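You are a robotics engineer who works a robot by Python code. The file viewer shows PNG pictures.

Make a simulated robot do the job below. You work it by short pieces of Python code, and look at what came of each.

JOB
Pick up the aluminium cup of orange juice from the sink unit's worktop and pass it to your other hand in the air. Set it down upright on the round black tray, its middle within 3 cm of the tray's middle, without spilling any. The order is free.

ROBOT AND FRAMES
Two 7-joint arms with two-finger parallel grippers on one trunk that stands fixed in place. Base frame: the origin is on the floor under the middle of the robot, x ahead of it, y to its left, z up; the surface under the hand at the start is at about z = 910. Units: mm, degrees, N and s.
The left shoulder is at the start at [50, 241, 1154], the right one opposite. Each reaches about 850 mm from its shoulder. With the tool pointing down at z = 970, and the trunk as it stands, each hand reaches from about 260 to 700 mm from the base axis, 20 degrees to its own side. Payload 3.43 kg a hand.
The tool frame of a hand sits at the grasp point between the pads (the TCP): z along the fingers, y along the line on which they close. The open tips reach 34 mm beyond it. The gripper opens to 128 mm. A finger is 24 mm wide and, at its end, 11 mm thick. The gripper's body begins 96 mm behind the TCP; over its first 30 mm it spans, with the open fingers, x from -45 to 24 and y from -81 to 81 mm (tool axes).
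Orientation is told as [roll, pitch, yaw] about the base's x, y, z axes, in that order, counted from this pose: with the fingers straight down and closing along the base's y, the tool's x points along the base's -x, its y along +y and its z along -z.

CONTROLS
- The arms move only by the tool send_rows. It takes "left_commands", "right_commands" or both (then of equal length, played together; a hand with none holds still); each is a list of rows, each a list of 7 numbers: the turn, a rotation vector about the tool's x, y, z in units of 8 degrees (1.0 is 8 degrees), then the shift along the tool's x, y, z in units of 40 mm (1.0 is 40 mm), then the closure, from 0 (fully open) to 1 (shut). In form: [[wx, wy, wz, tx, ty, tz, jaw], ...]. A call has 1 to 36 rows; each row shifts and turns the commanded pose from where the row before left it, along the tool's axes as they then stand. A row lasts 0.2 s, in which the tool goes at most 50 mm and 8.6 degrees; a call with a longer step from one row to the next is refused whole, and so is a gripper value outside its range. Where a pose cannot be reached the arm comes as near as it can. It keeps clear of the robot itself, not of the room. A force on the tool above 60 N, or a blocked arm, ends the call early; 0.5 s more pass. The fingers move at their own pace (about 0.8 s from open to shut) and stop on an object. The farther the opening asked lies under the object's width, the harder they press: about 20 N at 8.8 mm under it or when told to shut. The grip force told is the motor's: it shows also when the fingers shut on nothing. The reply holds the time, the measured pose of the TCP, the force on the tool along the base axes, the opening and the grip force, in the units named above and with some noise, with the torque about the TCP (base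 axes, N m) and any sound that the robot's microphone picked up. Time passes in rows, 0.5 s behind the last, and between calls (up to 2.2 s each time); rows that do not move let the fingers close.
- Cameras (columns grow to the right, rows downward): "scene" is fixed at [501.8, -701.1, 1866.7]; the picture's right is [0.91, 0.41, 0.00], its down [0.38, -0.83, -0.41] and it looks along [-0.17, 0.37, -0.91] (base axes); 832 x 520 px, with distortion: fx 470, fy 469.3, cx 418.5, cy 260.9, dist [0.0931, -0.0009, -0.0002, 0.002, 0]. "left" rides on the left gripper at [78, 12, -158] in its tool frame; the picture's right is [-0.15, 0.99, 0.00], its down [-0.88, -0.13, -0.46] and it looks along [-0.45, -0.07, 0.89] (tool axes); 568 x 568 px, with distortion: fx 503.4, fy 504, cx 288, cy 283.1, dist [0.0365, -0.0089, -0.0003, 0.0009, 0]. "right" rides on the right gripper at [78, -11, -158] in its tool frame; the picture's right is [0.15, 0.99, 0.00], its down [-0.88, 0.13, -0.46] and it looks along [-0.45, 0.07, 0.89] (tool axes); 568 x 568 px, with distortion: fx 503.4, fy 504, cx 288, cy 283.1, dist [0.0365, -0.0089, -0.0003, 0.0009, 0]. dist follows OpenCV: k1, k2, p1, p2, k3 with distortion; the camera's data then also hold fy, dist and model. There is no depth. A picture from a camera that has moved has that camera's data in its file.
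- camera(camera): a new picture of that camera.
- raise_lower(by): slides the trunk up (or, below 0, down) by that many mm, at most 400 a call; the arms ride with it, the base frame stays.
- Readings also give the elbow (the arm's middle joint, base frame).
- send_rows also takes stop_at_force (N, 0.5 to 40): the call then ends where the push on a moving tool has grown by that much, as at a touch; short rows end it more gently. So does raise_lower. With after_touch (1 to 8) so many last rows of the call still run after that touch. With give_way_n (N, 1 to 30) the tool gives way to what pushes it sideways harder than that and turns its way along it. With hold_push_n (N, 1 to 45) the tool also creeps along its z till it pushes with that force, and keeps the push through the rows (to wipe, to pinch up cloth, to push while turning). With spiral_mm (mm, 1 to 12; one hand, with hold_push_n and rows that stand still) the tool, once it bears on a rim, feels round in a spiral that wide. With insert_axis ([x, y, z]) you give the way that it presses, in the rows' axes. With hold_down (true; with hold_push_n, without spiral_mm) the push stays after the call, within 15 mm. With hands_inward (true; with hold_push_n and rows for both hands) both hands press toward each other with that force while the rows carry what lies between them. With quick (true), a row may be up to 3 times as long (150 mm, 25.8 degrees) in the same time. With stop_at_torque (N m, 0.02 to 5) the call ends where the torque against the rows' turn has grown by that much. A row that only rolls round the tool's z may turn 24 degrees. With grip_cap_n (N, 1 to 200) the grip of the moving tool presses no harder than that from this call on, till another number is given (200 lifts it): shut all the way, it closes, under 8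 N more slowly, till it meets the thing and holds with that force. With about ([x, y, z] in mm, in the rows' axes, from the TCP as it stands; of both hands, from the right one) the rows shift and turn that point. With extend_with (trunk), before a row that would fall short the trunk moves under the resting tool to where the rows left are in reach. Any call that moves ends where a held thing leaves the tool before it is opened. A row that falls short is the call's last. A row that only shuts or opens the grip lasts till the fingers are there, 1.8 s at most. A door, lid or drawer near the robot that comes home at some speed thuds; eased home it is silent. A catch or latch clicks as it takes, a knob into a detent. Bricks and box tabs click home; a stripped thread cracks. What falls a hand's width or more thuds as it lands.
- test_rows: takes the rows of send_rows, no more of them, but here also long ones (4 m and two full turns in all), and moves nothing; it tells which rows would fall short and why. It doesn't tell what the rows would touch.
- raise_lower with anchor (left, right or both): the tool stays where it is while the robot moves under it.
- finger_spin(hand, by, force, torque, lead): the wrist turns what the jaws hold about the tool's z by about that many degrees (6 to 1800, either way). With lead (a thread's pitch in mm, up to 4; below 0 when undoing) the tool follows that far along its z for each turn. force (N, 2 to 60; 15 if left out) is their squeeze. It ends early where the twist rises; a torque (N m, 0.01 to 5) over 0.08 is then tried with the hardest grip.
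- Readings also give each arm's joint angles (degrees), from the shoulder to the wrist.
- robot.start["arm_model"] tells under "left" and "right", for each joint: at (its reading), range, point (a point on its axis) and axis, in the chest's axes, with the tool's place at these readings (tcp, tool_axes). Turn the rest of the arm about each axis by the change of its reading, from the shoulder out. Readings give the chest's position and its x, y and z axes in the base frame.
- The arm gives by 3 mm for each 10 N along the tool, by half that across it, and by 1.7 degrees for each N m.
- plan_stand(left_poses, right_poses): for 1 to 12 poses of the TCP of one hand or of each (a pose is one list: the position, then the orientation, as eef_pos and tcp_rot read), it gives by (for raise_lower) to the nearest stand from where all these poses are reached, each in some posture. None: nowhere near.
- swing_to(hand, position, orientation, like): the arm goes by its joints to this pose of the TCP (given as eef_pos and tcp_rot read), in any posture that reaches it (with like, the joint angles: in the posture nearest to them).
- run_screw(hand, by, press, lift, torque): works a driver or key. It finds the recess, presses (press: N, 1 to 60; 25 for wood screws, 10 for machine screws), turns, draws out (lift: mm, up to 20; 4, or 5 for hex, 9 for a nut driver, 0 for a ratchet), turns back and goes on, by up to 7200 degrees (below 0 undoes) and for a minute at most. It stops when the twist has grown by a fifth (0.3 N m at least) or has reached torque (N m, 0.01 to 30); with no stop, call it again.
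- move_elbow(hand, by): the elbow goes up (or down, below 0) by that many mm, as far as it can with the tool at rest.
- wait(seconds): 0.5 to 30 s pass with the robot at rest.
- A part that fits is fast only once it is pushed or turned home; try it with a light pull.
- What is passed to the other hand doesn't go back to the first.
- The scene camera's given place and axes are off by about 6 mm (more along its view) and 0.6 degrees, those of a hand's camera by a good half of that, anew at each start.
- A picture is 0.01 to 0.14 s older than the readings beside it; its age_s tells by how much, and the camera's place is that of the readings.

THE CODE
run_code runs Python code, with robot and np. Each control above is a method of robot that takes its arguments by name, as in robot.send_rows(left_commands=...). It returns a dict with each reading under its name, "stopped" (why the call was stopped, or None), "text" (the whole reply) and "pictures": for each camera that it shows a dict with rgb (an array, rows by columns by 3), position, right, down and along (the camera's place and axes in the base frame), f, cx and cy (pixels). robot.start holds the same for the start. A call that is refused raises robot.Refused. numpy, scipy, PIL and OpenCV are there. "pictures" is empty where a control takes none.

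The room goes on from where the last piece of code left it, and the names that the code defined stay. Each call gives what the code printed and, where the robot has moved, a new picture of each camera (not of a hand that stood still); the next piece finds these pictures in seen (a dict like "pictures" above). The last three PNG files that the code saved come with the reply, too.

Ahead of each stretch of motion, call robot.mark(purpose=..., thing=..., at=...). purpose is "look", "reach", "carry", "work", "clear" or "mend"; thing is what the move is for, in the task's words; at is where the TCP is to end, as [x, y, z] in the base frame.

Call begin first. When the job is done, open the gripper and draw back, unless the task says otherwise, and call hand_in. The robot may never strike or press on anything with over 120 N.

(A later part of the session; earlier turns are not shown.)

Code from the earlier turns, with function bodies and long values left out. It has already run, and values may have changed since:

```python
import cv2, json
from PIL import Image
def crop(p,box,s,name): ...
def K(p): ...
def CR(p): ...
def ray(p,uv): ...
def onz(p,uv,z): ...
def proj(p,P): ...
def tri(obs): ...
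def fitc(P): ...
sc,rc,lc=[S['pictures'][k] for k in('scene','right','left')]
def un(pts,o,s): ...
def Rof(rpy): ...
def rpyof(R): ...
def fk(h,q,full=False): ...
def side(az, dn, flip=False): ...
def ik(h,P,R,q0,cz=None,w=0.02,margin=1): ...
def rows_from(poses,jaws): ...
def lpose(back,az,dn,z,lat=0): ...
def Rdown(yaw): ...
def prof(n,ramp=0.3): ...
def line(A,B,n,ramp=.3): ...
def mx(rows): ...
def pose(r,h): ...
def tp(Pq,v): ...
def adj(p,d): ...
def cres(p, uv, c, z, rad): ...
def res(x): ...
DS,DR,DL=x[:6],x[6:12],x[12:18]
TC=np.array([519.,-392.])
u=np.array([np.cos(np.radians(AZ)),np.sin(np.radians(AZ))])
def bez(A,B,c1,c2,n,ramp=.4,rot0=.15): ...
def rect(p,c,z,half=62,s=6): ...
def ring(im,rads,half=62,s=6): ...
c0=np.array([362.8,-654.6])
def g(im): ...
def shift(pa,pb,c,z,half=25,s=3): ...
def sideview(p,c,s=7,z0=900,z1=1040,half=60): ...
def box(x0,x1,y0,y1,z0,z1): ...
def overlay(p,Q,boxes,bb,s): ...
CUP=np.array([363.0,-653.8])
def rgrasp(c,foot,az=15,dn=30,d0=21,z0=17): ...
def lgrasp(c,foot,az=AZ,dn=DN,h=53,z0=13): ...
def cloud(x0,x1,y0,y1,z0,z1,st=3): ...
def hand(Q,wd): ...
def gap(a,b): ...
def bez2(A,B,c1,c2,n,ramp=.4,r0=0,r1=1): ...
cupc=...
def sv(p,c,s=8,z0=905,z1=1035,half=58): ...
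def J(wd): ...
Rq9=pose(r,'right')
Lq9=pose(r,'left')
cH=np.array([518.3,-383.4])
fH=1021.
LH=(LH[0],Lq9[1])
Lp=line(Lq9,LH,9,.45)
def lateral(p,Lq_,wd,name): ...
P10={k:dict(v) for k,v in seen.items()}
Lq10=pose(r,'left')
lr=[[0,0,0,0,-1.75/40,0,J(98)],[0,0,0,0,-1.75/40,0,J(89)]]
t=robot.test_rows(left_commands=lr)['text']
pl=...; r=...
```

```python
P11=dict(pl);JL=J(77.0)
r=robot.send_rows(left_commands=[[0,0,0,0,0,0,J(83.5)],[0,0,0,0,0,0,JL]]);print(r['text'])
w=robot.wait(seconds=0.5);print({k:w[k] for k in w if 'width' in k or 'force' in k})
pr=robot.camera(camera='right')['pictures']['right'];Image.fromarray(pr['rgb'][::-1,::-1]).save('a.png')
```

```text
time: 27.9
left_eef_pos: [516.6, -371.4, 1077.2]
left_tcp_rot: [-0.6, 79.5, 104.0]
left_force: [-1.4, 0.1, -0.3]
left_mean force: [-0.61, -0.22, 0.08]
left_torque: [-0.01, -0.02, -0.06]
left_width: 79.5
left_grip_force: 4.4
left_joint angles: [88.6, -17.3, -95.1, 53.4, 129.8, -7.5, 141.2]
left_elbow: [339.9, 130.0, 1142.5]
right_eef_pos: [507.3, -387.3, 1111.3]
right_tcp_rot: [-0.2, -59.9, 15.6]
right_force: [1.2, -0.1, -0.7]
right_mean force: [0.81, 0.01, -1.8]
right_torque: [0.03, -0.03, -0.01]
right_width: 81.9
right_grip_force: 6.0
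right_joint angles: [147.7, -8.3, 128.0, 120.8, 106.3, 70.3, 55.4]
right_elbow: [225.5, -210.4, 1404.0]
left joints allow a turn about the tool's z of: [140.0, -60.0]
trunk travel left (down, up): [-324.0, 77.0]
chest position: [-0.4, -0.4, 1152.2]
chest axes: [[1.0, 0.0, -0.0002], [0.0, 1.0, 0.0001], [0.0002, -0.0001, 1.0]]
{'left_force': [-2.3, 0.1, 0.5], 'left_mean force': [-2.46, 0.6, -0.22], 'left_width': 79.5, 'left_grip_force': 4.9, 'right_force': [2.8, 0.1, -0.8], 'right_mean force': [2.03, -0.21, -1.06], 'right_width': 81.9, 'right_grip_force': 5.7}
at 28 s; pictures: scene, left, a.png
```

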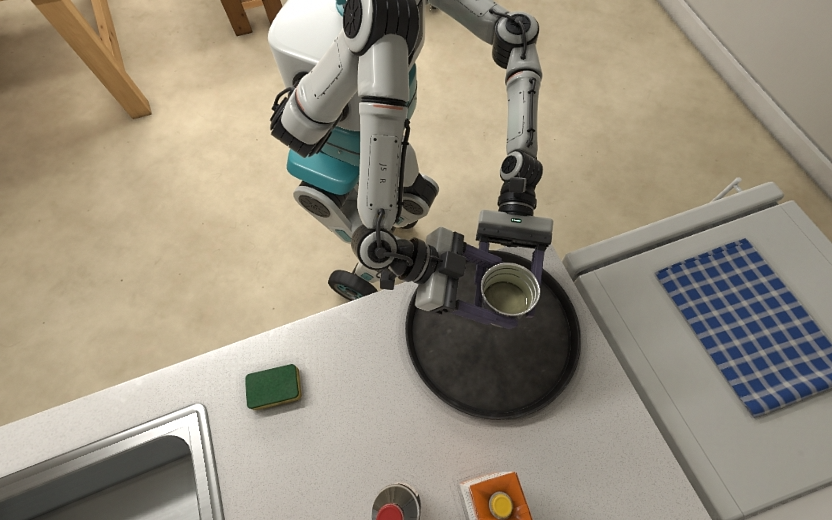

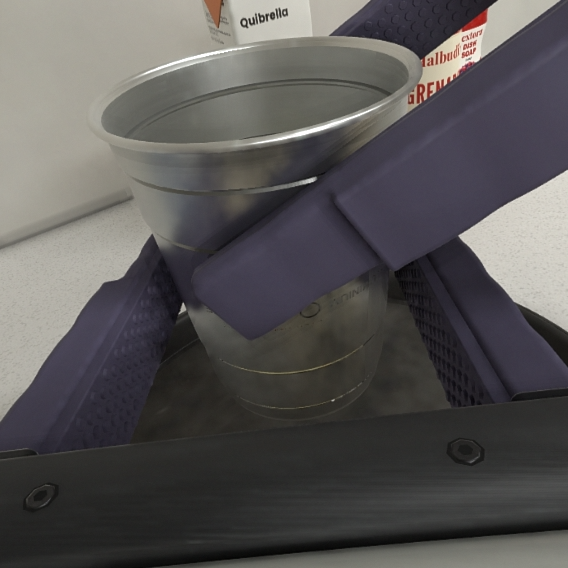

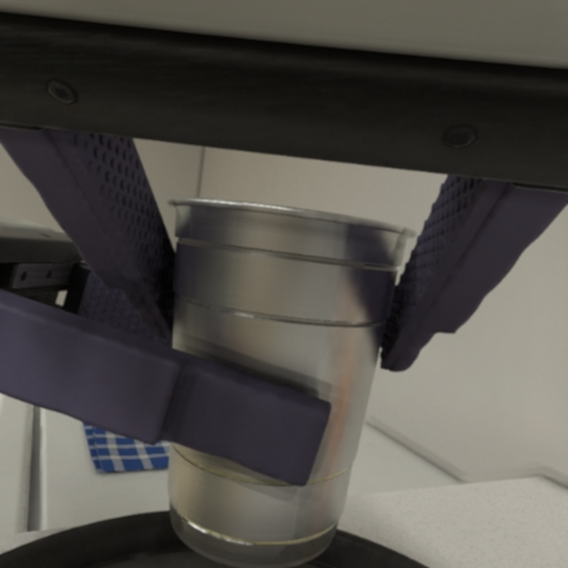

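```python
A=pose(w,'right');B=(A[0]-135*A[1][:,2],A[1])
robot.mark(purpose='clear',thing='aluminium cup of orange juice',at=[float(v) for v in B[0]])
r=robot.send_rows(right_commands=[[0,0,0,0,0,0,J(89)],[0,0,0,0,0,0,J(89)],[0,0,0,0,0,0,J(89)]])
print({k:r[k] for k in r if 'width' in k or 'force' in k or 'pos' in k},r['stopped'])
ok=r['left_grip_force']>3 and 78.3<r['left_width']<81 and r['stopped'] is None
if ok:
    rr=rows_from(line(A,B,8,.5),[J(106)]*5+[0]*3)
    t=robot.test_rows(right_commands=rr)['text'];print(t,mx(rr))
    if 'short' not in t:
        r=robot.send_rows(right_commands=rr);print(r['text'])
pl=robot.camera(camera='left')['pictures']['left'];Image.fromarray(pl['rgb']).resize((1136,1136),Image.BICUBIC).save('a.png')
```

```text
{'left_eef_pos': [517.9, -372.1, 1075.7], 'left_force': [0.0, -1.2, -0.3], 'left_mean force': [-0.67, -0.14, 0.1], 'left_width': 78.6, 'left_grip_force': 2.7, 'right_eef_pos': [506.2, -387.9, 1110.7], 'right_force': [-0.5, 0.2, -0.6], 'right_mean force': [0.65, 0.14, 0.03], 'right_width': 88.7, 'right_grip_force': 0.0, 'chest position': [-0.5, -0.4, 1152.2]} None
at 30 s; pictures: scene, right, a.png
```

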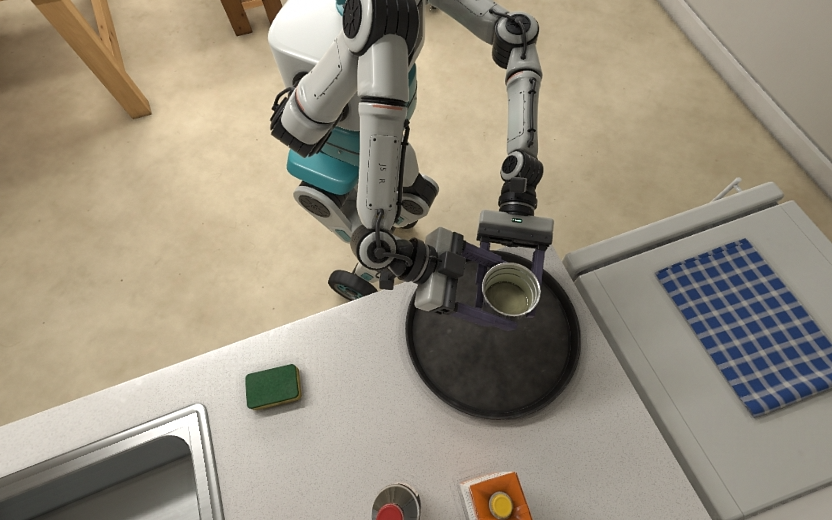

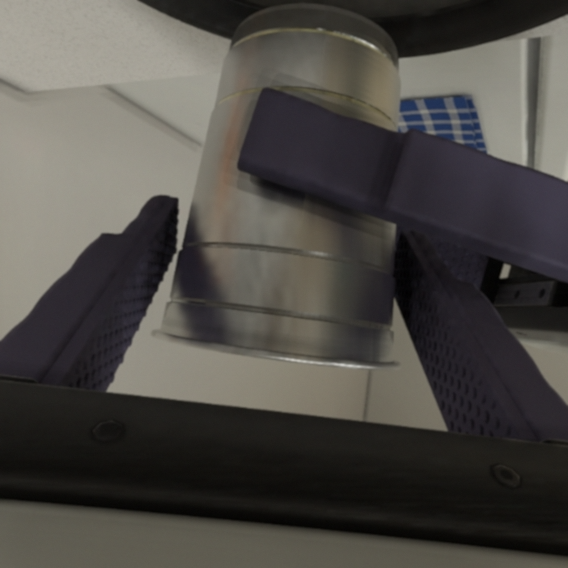

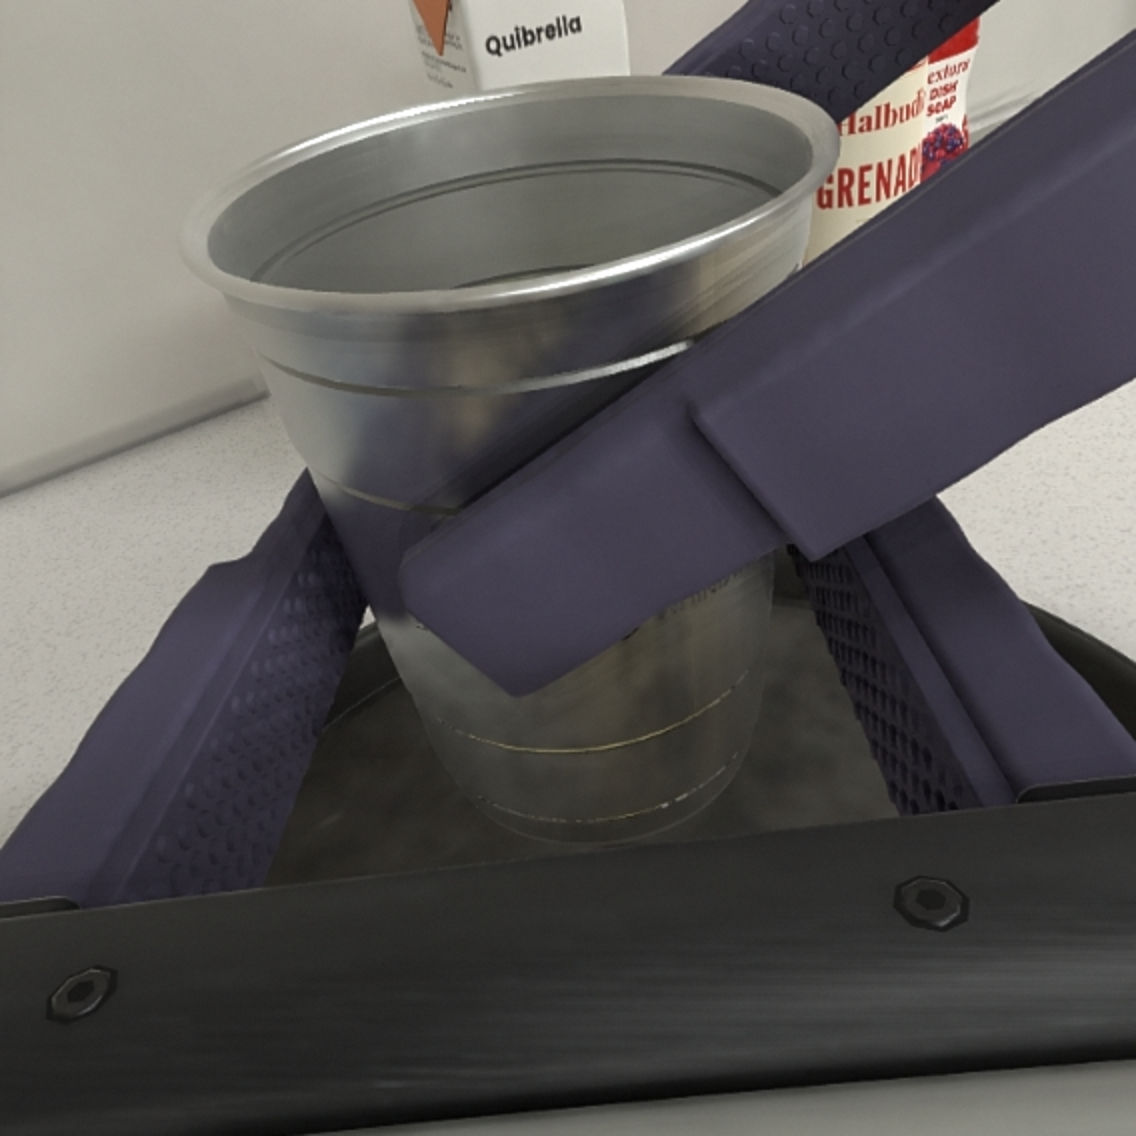

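```python
pa=robot.camera(camera='left')['pictures']['left'];ra=robot.camera(camera='right')['pictures']['right']
w=robot.wait(seconds=1.0);print({k:w[k] for k in w if 'width' in k or 'force' in k or 'pos' in k},w['time'])
pb=robot.camera(camera='left')['pictures']['left'];rb=robot.camera(camera='right')['pictures']['right']
def pshift(a,b,bb):
    A_=cv2.cvtColor(a['rgb'],cv2.COLOR_RGB2GRAY).astype('f4');B_=cv2.cvtColor(b['rgb'],cv2.COLOR_RGB2GRAY).astype('f4')
    x0,y0,x1,y1=bb;f=lambda im:cv2.resize(im-cv2.GaussianBlur(im,(0,0),4),None,fx=4,fy=4,interpolation=cv2.INTER_CUBIC)
    m=cv2.matchTemplate(f(B_[y0-12:y1+12,x0-12:x1+12]),f(A_[y0:y1,x0:x1]),cv2.TM_CCOEFF_NORMED);_,v,_,l=cv2.minMaxLoc(m)
    return (l[0]-48)/4,(l[1]-48)/4,round(v,2)
print('rim',pshift(pa,pb,(90,90,250,200)),'foot',pshift(pa,pb,(235,355,370,405)))
print('since both held: rim',pshift(seen['left'],pb,(90,90,250,200)) if 'left' in seen else None)
Image.fromarray(np.hstack([ra['rgb'][::-1,::-1],rb['rgb'][::-1,::-1]])).save('a.png')
```

```text
{'left_eef_pos': [517.6, -372.2, 1075.6], 'left_force': [0.0, 0.3, -0.1], 'left_mean force': [0.19, 0.0, -0.06], 'left_width': 78.6, 'left_grip_force': 3.2, 'right_eef_pos': [506.2, -387.8, 1110.7], 'right_force': [0.6, 0.3, 0.1], 'right_mean force': [-0.23, 0.11, 0.08], 'right_width': 88.7, 'right_grip_force': 0.1, 'chest position': [-0.5, -0.4, 1152.2]} 30.7
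rim (0.0, 0.0, 0.97) foot (0.0, 0.0, 0.95)
since both held: rim (0.0, 0.0, 0.97)
at 31 s; pictures: scene, a.png
```

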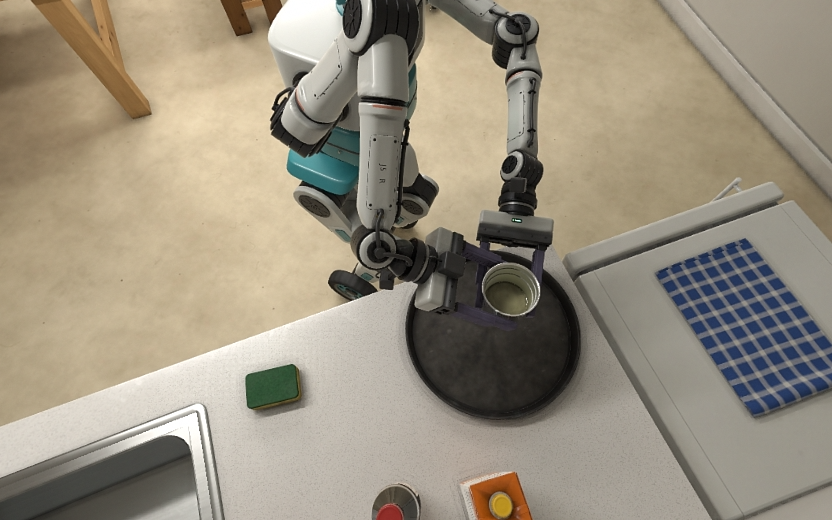

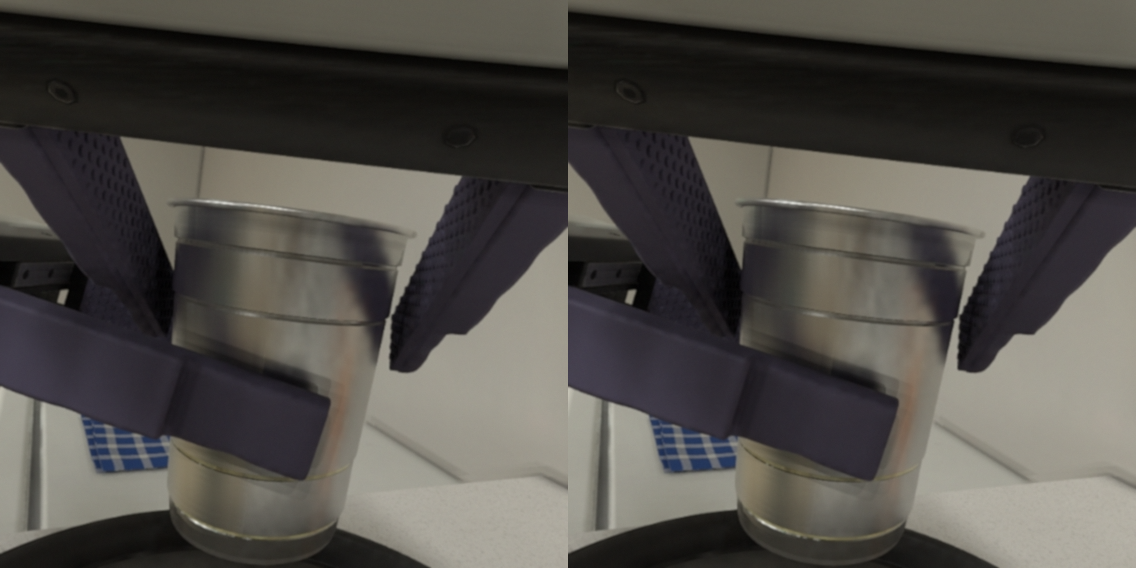

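```python
A=pose(w,'right');B=(A[0]-135*A[1][:,2],A[1])
Rp=line(A,B,8,.5)
rr=rows_from([A]+Rp,[J(106)]*6+[0]*3)
Lq12=pose(w,'left');print([gap(hand(p,106),hand(Lq12,78.6)) for p in Rp])
t=robot.test_rows(right_commands=rr)['text'];print(t,mx(rr))
if 'short' not in t:
    robot.mark(purpose='clear',thing='aluminium cup of orange juice',at=[float(v) for v in B[0]])
    r=robot.send_rows(right_commands=rr);print(r['text'])
pl=robot.camera(camera='left')['pictures']['left'];Image.fromarray(pl['rgb']).resize((1136,1136),Image.BICUBIC).save('a.png')
```

```text
[np.float64(10.2), np.float64(10.2), np.float64(11.1), np.float64(11.1), np.float64(19.5), np.float64(36.4), np.float64(53.1), np.float64(63.8), np.float64(67.9)]
every row is in reach (np.float64(0.0), np.float64(25.8))
time: 33.4
left_eef_pos: [517.9, -372.2, 1075.5]
left_tcp_rot: [-0.3, 79.5, 104.5]
left_force: [-1.4, 0.0, -0.6]
left_torque: [0.03, 0.02, -0.02]
left_width: 78.6
left_grip_force: 3.6
left_joint angles: [88.4, -17.3, -94.9, 53.1, 129.7, -7.8, 141.0]
left_elbow: [339.9, 130.0, 1142.5]
right_eef_pos: [392.3, -414.4, 1177.8]
right_tcp_rot: [-0.2, -59.8, 15.5]
right_force: [0.3, -0.1, -0.3]
right_torque: [0.05, 0.0, 0.0]
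right_width: 127.8
right_grip_force: 0.1
right_joint angles: [155.4, -11.3, 105.6, 127.3, 88.2, 86.6, 57.4]
right_elbow: [182.9, -197.8, 1429.1]
right joints allow a turn about the tool's z of: [110.0, -230.0]
trunk travel left (down, up): [-324.0, 77.0]
chest position: [0.4, 0.2, 1152.4]
chest axes: [[1.0, 0.0, -0.0003], [0.0, 1.0, 0.0001], [0.0003, -0.0001, 1.0]]
at 33 s; pictures: scene, right, a.png
```

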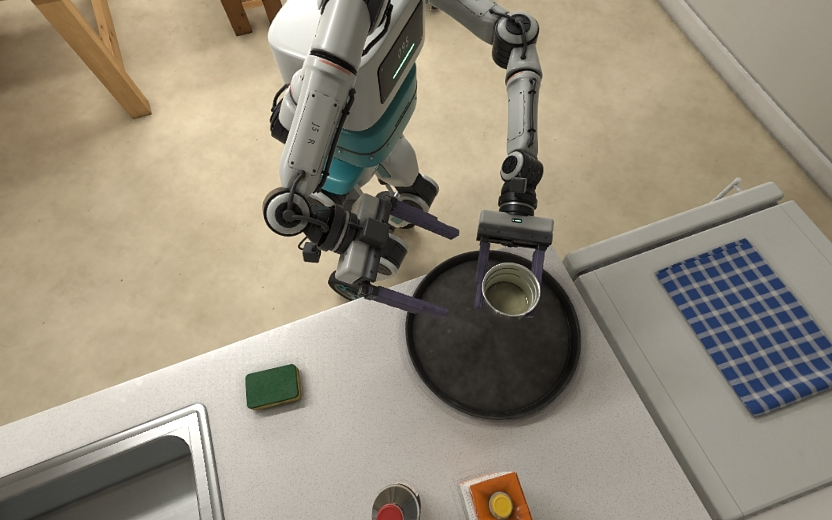

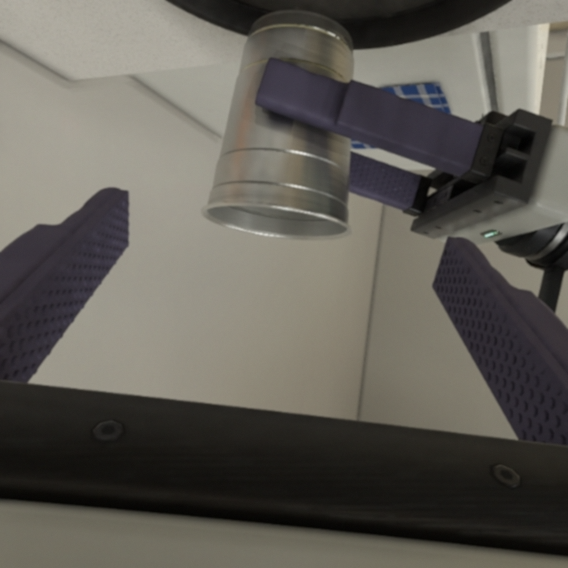

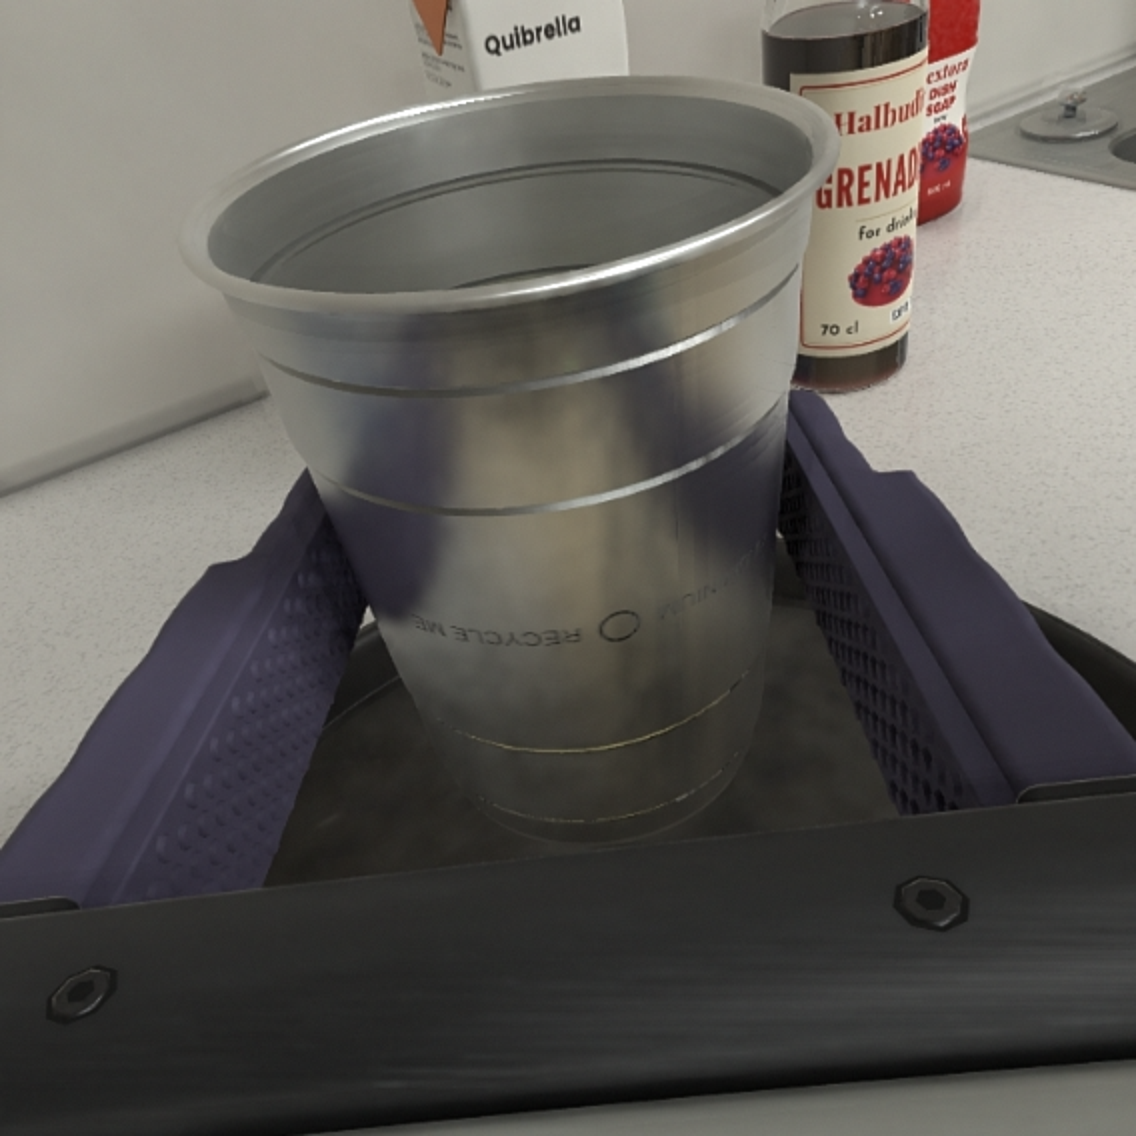

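```python
P13={k:dict(v) for k,v in seen.items()};P13['left']=pl
Lq13=pose(r,'left');c13=tp(Lq13,(0,0,13))[:2];print(c13,TC,np.linalg.norm(c13-TC))
a=sideview(adj(pl,DL),c13,6,1000,1150,60);b=sideview(adj(P13['right'],DR),c13,6,1000,1150,60)
Image.fromarray((255*(np.hstack([a,b])/255.)**.7).astype('u1')).save('a.png')
Image.fromarray(ring(rect(adj(P13['scene'],DS),c13,1135.4),[47.8])).save('b.png')
```

```text
[ 521.2 -384.6] [ 519. -392.] 7.750926297867184
at 33 s; pictures: a.png, b.png
```

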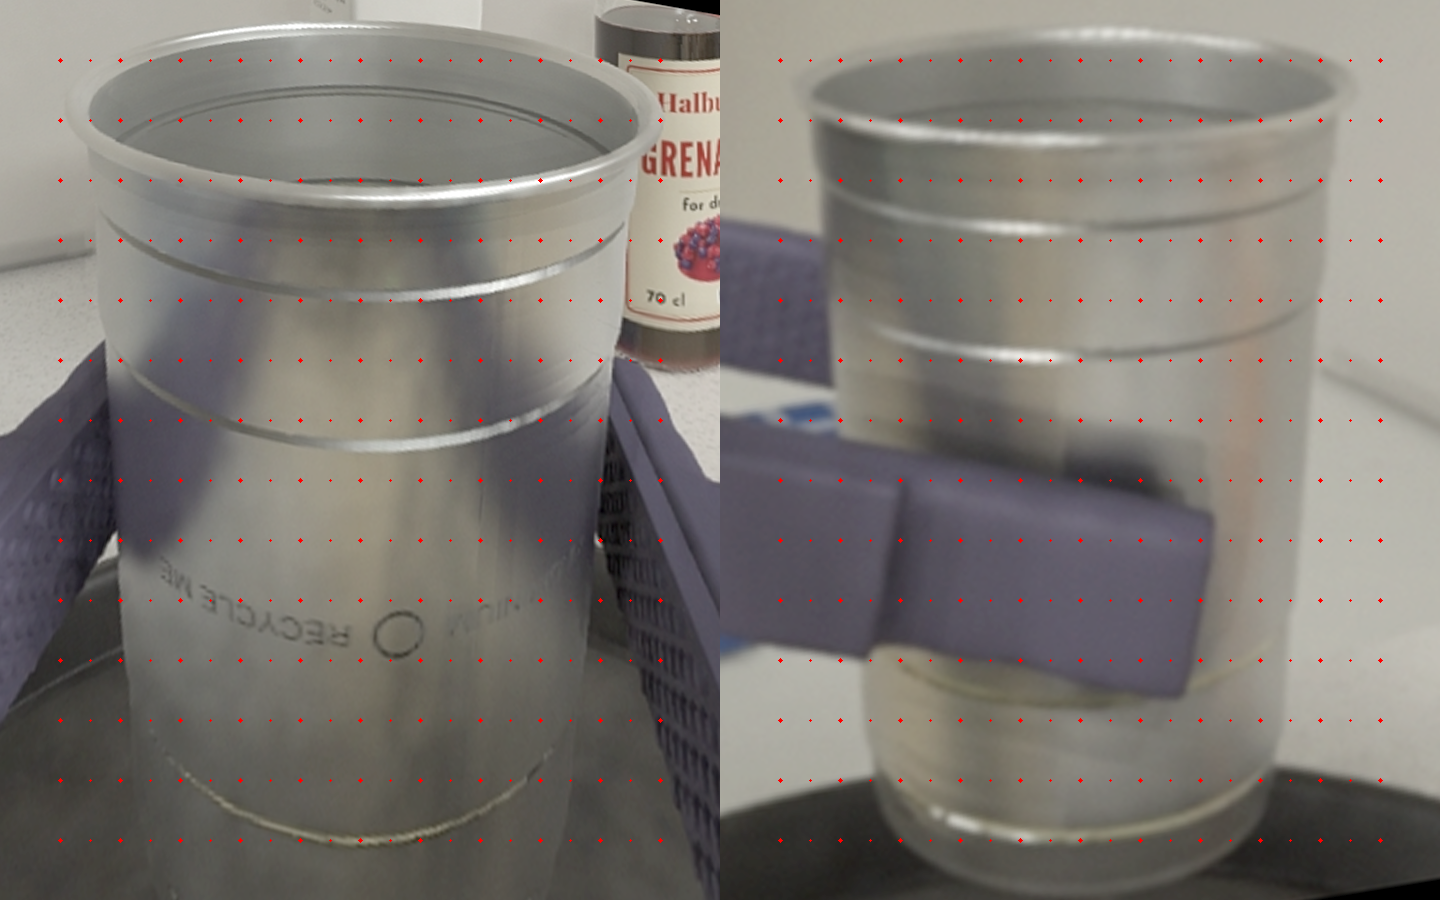

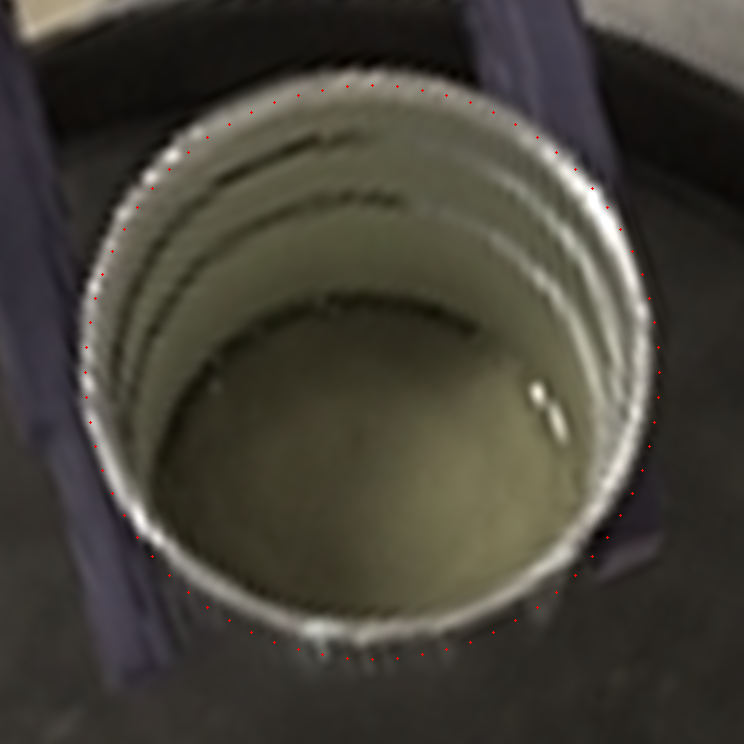

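```python
robot.mark(purpose='carry',thing='aluminium cup of orange juice',at=[float(Lq13[0][0]),float(Lq13[0][1]),float(Lq13[0][2]-104.5)])
r=robot.raise_lower(by=-95);print(r['text'])
pl=robot.camera(camera='left')['pictures']['left'];pr=robot.camera(camera='right')['pictures']['right']
print('rim',pshift(P13['left'],pl,(90,90,250,200)))
crop({'rgb':np.ascontiguousarray(pr['rgb'][::-1,::-1])},(0,300,440,568),3,'a.png')
```

```text
time: 35.1
left_eef_pos: [517.3, -370.0, 982.8]
left_tcp_rot: [-0.3, 79.5, 104.3]
left_force: [0.0, -0.5, 0.0]
left_torque: [-0.02, 0.01, -0.04]
left_width: 78.6
left_grip_force: 3.1
left_joint angles: [88.7, -17.3, -95.1, 53.1, 130.9, -7.7, 140.3]
left_elbow: [341.8, 129.3, 1046.7]
right_eef_pos: [394.4, -416.0, 1084.6]
right_tcp_rot: [-0.4, -60.0, 15.5]
right_force: [0.6, 0.5, 0.1]
right_torque: [-0.02, -0.02, -0.02]
right_width: 127.8
right_grip_force: 0.0
right_joint angles: [155.4, -11.3, 105.5, 127.1, 88.0, 86.8, 57.6]
right_elbow: [184.1, -198.4, 1336.4]
trunk travel left (down, up): [-229.0, 172.0]
chest position: [0.1, -0.9, 1057.0]
chest axes: [[1.0, 0.0, -0.0002], [0.0, 1.0, 0.0002], [0.0002, -0.0002, 1.0]]
rim (0.0, 0.0, 0.88)
at 35 s; pictures: scene, right, left, a.png
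```

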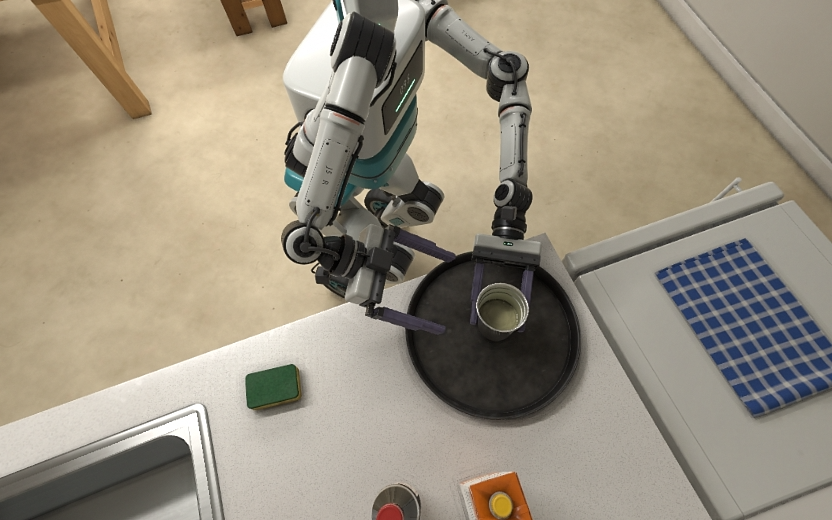

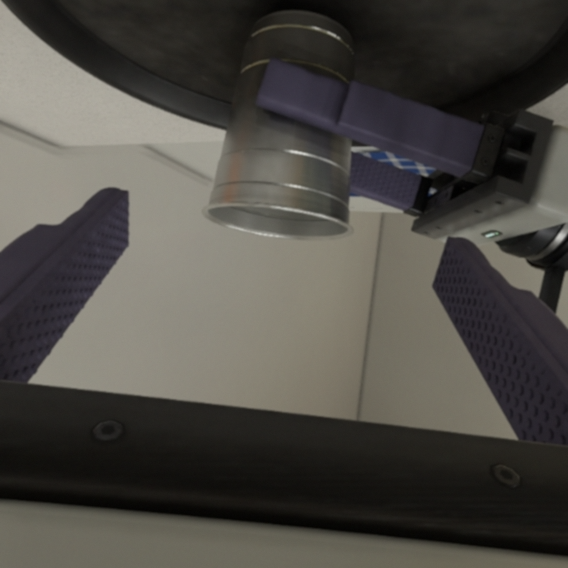

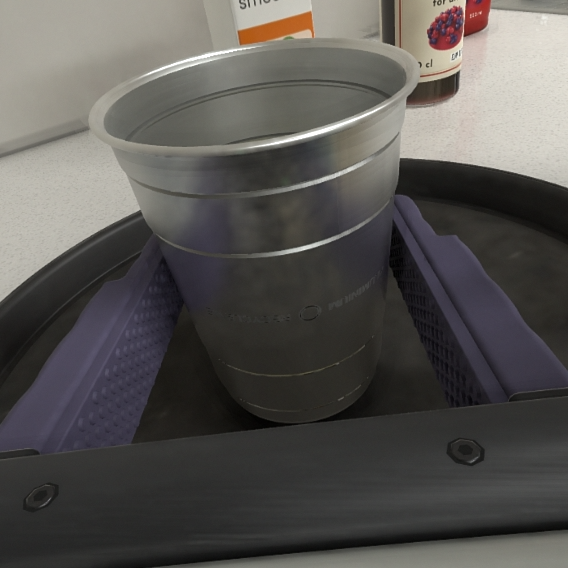

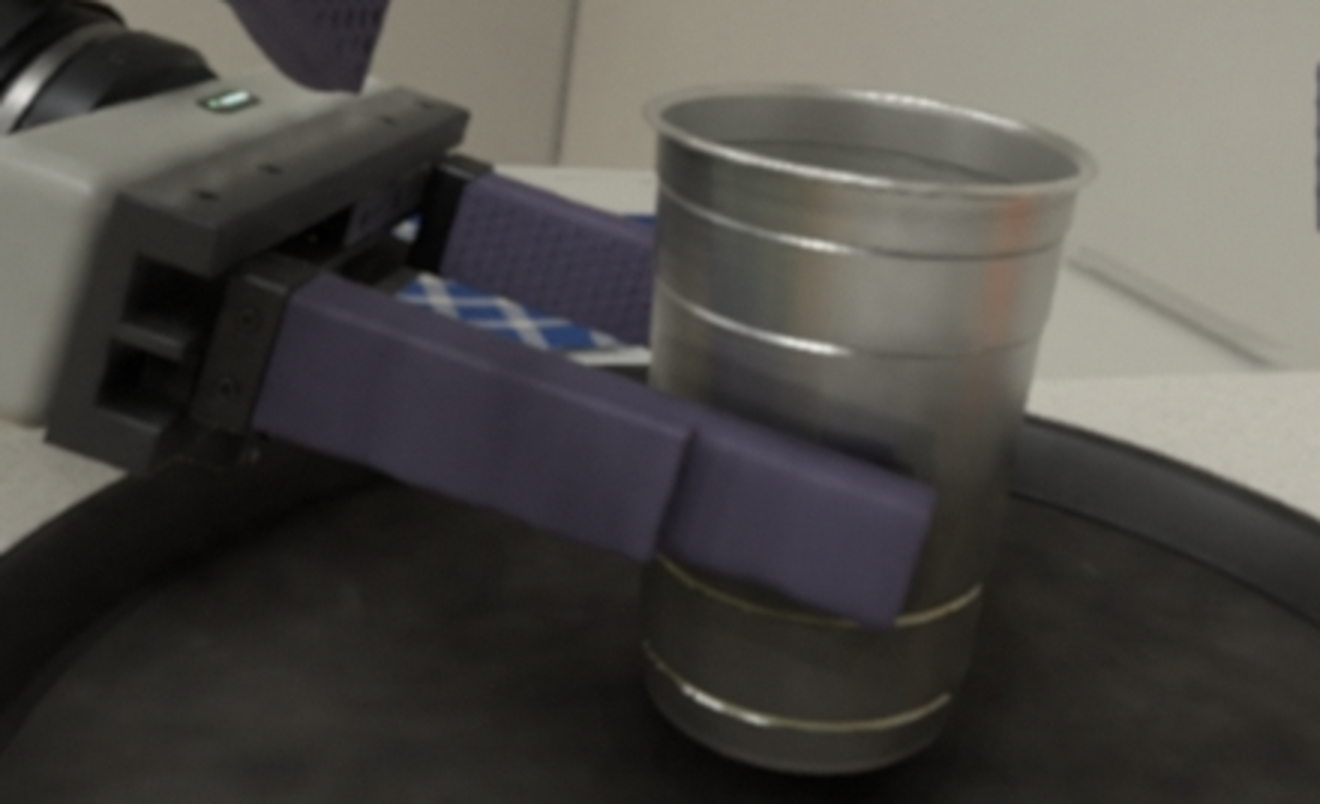

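```python
P14=dict(pl);z14=r['left_eef_pos'][2]
r=robot.raise_lower(by=-16,stop_at_force=1.5);print(r['text'])
w=robot.wait(seconds=0.5);print({k:w[k] for k in w if 'left' in k and('width' in k or 'force' in k or 'pos' in k)},w['time'])
pl=robot.camera(camera='left')['pictures']['left'];pr=robot.camera(camera='right')['pictures']['right']
print('rim',pshift(P14,pl,(90,90,250,200)),'foot',pshift(P14,pl,(235,355,370,405)))
crop({'rgb':(255*(np.ascontiguousarray(pr['rgb'][::-1,::-1])/255.)**.6).astype('u1')},(0,300,440,568),3,'a.png')
```

```text
time: 36.9
left_eef_pos: [517.7, -369.5, 969.3]
left_tcp_rot: [-0.2, 79.5, 104.5]
left_force: [0.3, -0.3, -0.4]
left_torque: [0.03, 0.03, -0.01]
left_width: 78.5
left_grip_force: 2.7
left_joint angles: [88.6, -17.3, -95.3, 53.2, 131.0, -7.6, 140.1]
left_elbow: [338.7, 131.0, 1036.8]
right_eef_pos: [394.7, -415.7, 1070.1]
right_tcp_rot: [-0.4, -60.0, 15.5]
right_force: [0.2, 0.3, 0.4]
right_torque: [0.03, -0.03, -0.01]
right_width: 127.8
right_grip_force: 0.0
right_joint angles: [155.2, -11.2, 105.7, 127.4, 88.3, 86.7, 57.1]
right_elbow: [185.8, -201.2, 1324.0]
trunk travel left (down, up): [-217.0, 184.0]
chest position: [1.0, -0.1, 1044.9]
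chest axes: [[1.0, 0.0, -0.0001], [0.0, 1.0, 0.0001], [0.0001, -0.0001, 1.0]]
stopped: the force on the tool changed by as much as was asked; the commanded pose is now the measured one
{'left_eef_pos': [517.9, -369.5, 969.5], 'left_force': [-1.0, 0.7, 0.0], 'left_mean force': [0.21, -0.27, 0.02], 'left_width': 78.5, 'left_grip_force': 2.6} 37.4
rim (-8.75, -7.0, 0.58) foot (0.0, -3.75, 0.58)
at 37 s; pictures: scene, right, left, a.png
```

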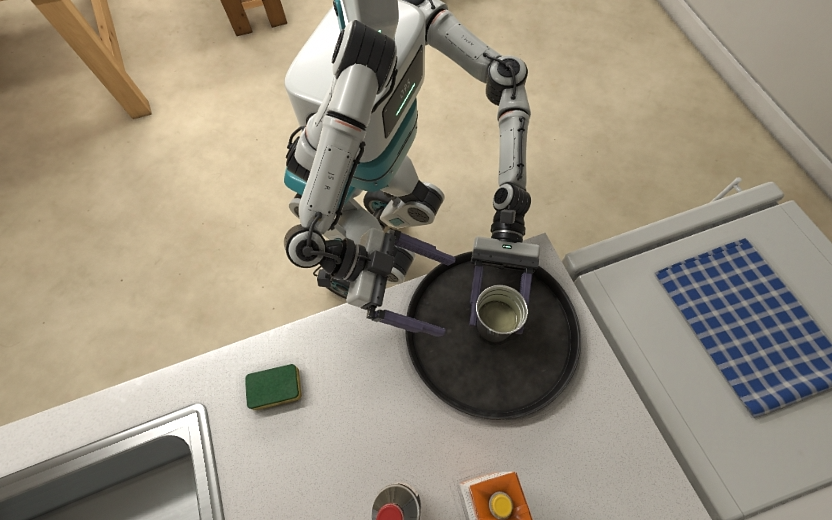

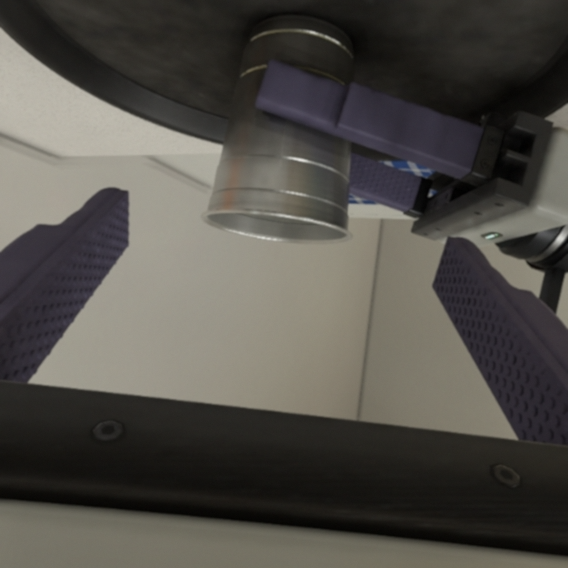

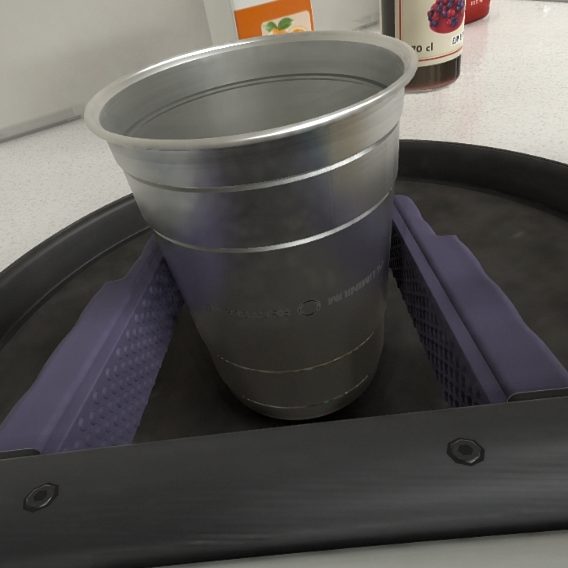

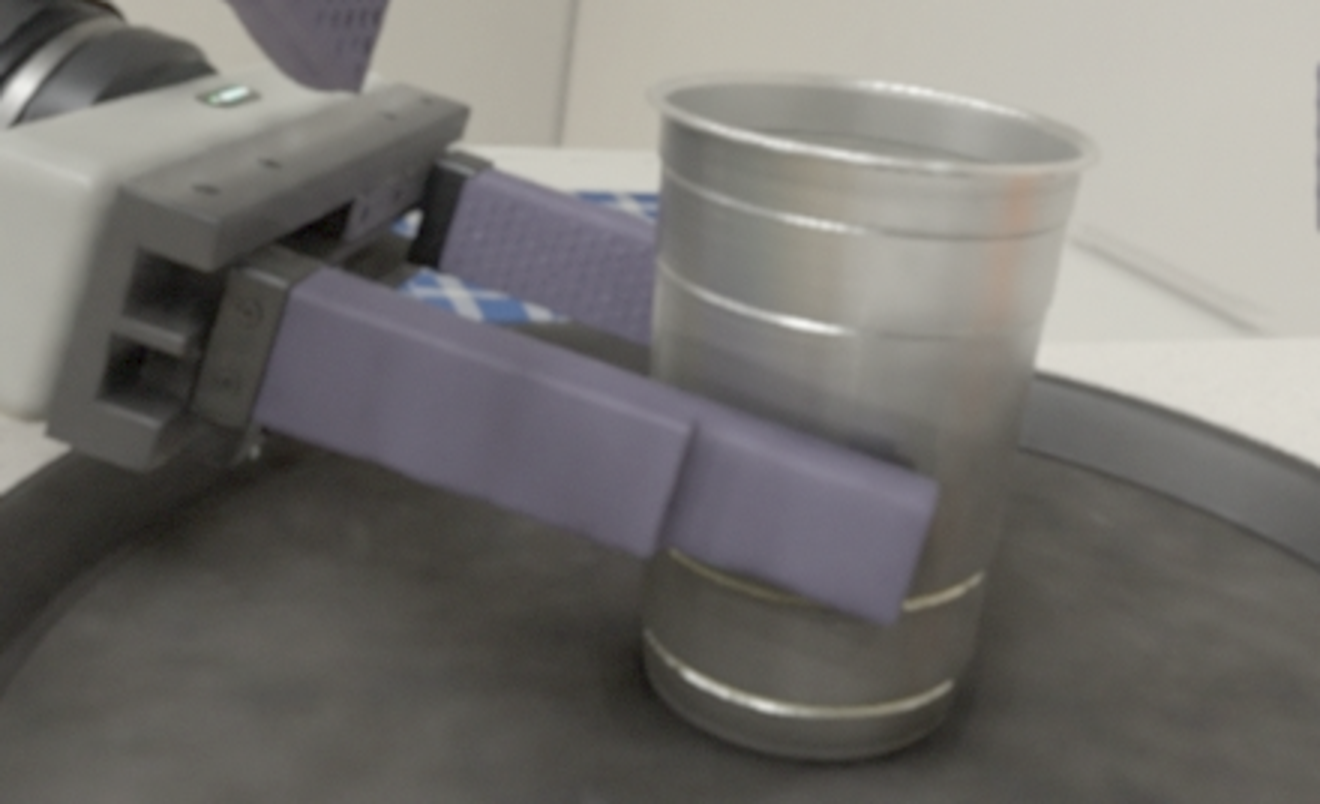

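```python
A=pose(w,'left');Rn=pose(w,'right');U=np.r_[u,0]
B=(A[0]-150*U+[0,0,55],A[1])
Lp=bez(A,B,A[0]-55*U+[0,0,12],B[0]+45*U-[0,0,22],9,.5)
print([gap(hand(p,128),hand(Rn,128)) for p in Lp])
cc=cupc+np.r_[np.array([520.5,-382])-CUP,4]
print([gap(hand(p,128),cc) for p in Lp],gap(hand(Rn,128),cc))
a_=np.radians(np.arange(0,360,2));trc=np.vstack([np.c_[TC[0]+q*np.cos(a_),TC[1]+q*np.sin(a_),np.full(len(a_),935)] for q in(168,174)])
print([gap(hand(p,128),trc) for p in Lp])
lr=[[0,0,0,0,0,0,0.]]+rows_from(Lp,[0]*9)
t=robot.test_rows(left_commands=lr)['text'];print(t,mx(lr))
if 'short' not in t and min(gap(hand(p,128),hand(Rn,128)) for p in Lp)>15:
    robot.mark(purpose='clear',thing='aluminium cup of orange juice',at=[float(v) for v in B[0]])
    r=robot.send_rows(left_commands=lr);print(r['text'])
pr=robot.camera(camera='right')['pictures']['right']
crop({'rgb':(255*(np.ascontiguousarray(pr['rgb'][::-1,::-1])/255.)**.6).astype('u1')},(0,300,440,568),3,'a.png')
```

```text
[np.float64(55.6), np.float64(55.4), np.float64(54.8), np.float64(53.0), np.float64(50.0), np.float64(49.6), np.float64(46.7), np.float64(52.5), np.float64(59.9), np.float64(62.9)]
[np.float64(23.3), np.float64(23.4), np.float64(23.4), np.float64(25.0), np.float64(34.5), np.float64(50.3), np.float64(65.1), np.float64(79.9), np.float64(90.6), np.float64(94.5)] 75.1
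[np.float64(18.0), np.float64(16.2), np.float64(16.4), np.float64(18.3), np.float64(29.6), np.float64(53.8), np.float64(61.2), np.float64(66.5), np.float64(70.2), np.float64(71.9)]
every row is in reach (np.float64(0.0), np.float64(27.8))
time: 40.6
left_eef_pos: [479.7, -223.4, 1025.3]
left_tcp_rot: [-0.3, 79.5, 104.5]
left_force: [-0.2, 0.4, 0.2]
left_torque: [0.02, 0.03, 0.01]
left_width: 127.4
left_grip_force: 0.0
left_joint angles: [109.3, 10.9, -108.6, 94.9, 139.4, 5.9, 149.6]
left_elbow: [341.9, 279.8, 1145.0]
right_eef_pos: [394.6, -415.6, 1070.3]
right_tcp_rot: [-0.4, -60.0, 15.5]
right_force: [0.3, 0.5, -0.1]
right_torque: [0.02, -0.01, -0.04]
right_width: 127.8
right_grip_force: 0.0
right_joint angles: [155.2, -11.2, 105.6, 127.4, 88.3, 86.7, 57.1]
right_elbow: [185.8, -201.2, 1324.0]
left joints allow a turn about the tool's z of: [360.0, -50.0]
trunk travel left (down, up): [-217.0, 184.0]
chest position: [0.9, -0.1, 1044.9]
chest axes: [[1.0, 0.0, 0.0], [0.0, 1.0, -0.0001], [0.0, 0.0001, 1.0]]
at 41 s; pictures: scene, left, a.png
```

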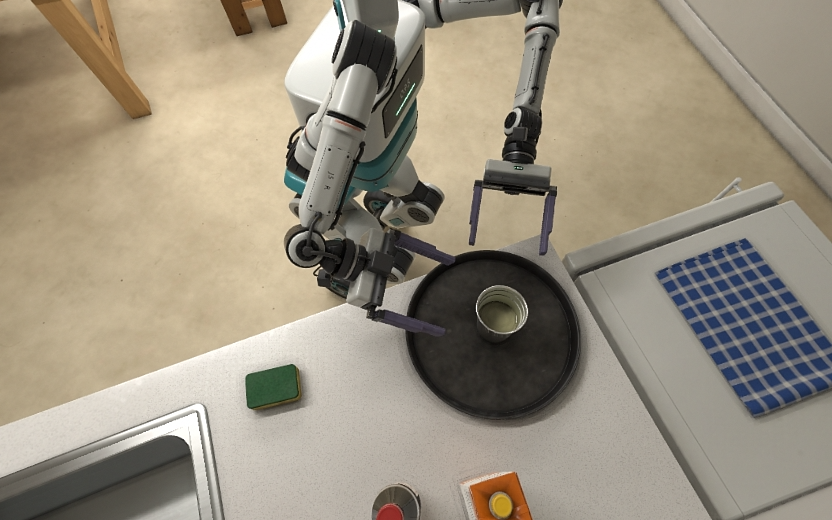

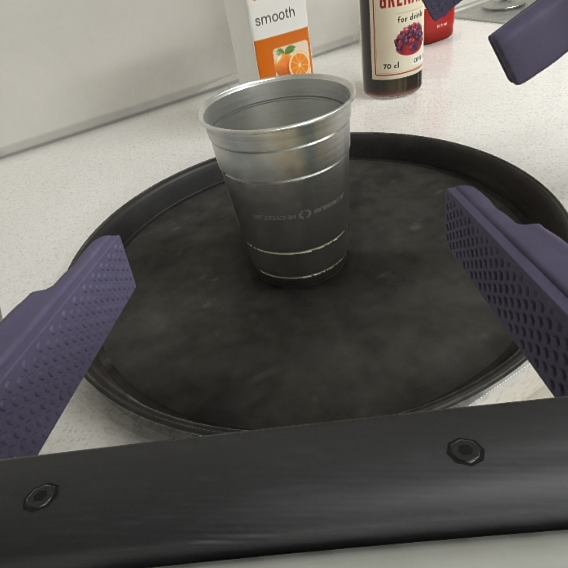

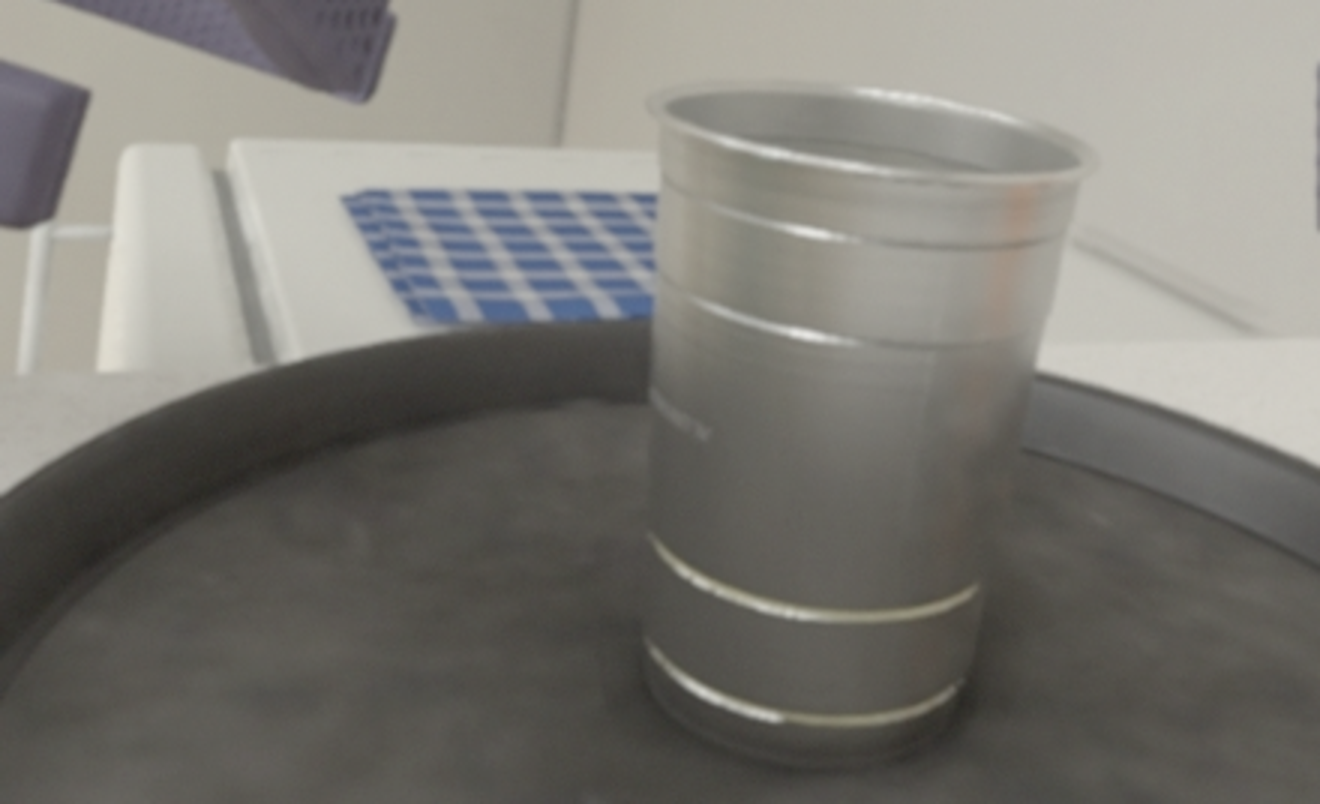

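```python
F={k:dict(v) for k,v in seen.items()};fs=adj(F['scene'],DS);fl=adj(F['left'],DL)
cF=np.array([521.,-381.])
im=ring(rect(fs,cF,1029.5),[47.8])
im2=ring(rect(fs,cF,964,62,6),[37.8]);im3=ring(rect(adj(sc,DS),c0,960,62,6),[37.8])
Image.fromarray(np.hstack([im,im2,im3])).save('a.png')
T=rect(fs,TC,933.3,200,2);T=ring(T,[174.2],200,2)
T2=(255*(rect(fl,TC,914,200,2)/255.)**.6).astype('u1');T2=ring(T2,[157.7,2],200,2)
for a in np.radians(np.arange(0,360,8)): cv2.circle(T2,(int((200+cF[0]-TC[0]+32*np.cos(a))*2),int((200-(cF[1]-TC[1])+32*np.sin(a))*2)),1,(0,255,0),-1)
Image.fromarray(np.hstack([T,T2])).save('b.png')
for nm,bb in(('sponge',(240,360,305,415)),('bottle',(370,478,425,506)),('carton',(455,468,535,506)),('tray',(520,370,585,425)),('towel',(660,235,800,400))): print(nm,pshift(sc,F['scene'],bb))
print('offset',np.linalg.norm(cF-TC))
```

```text
sponge (0.0, 0.0, 0.96)
bottle (0.0, 0.0, 0.97)
carton (0.0, 0.0, 0.99)
tray (0.0, 0.0, 0.84)
towel (0.0, 0.0, 0.99)
offset 11.180339887498949
at 41 s; pictures: b.png
```

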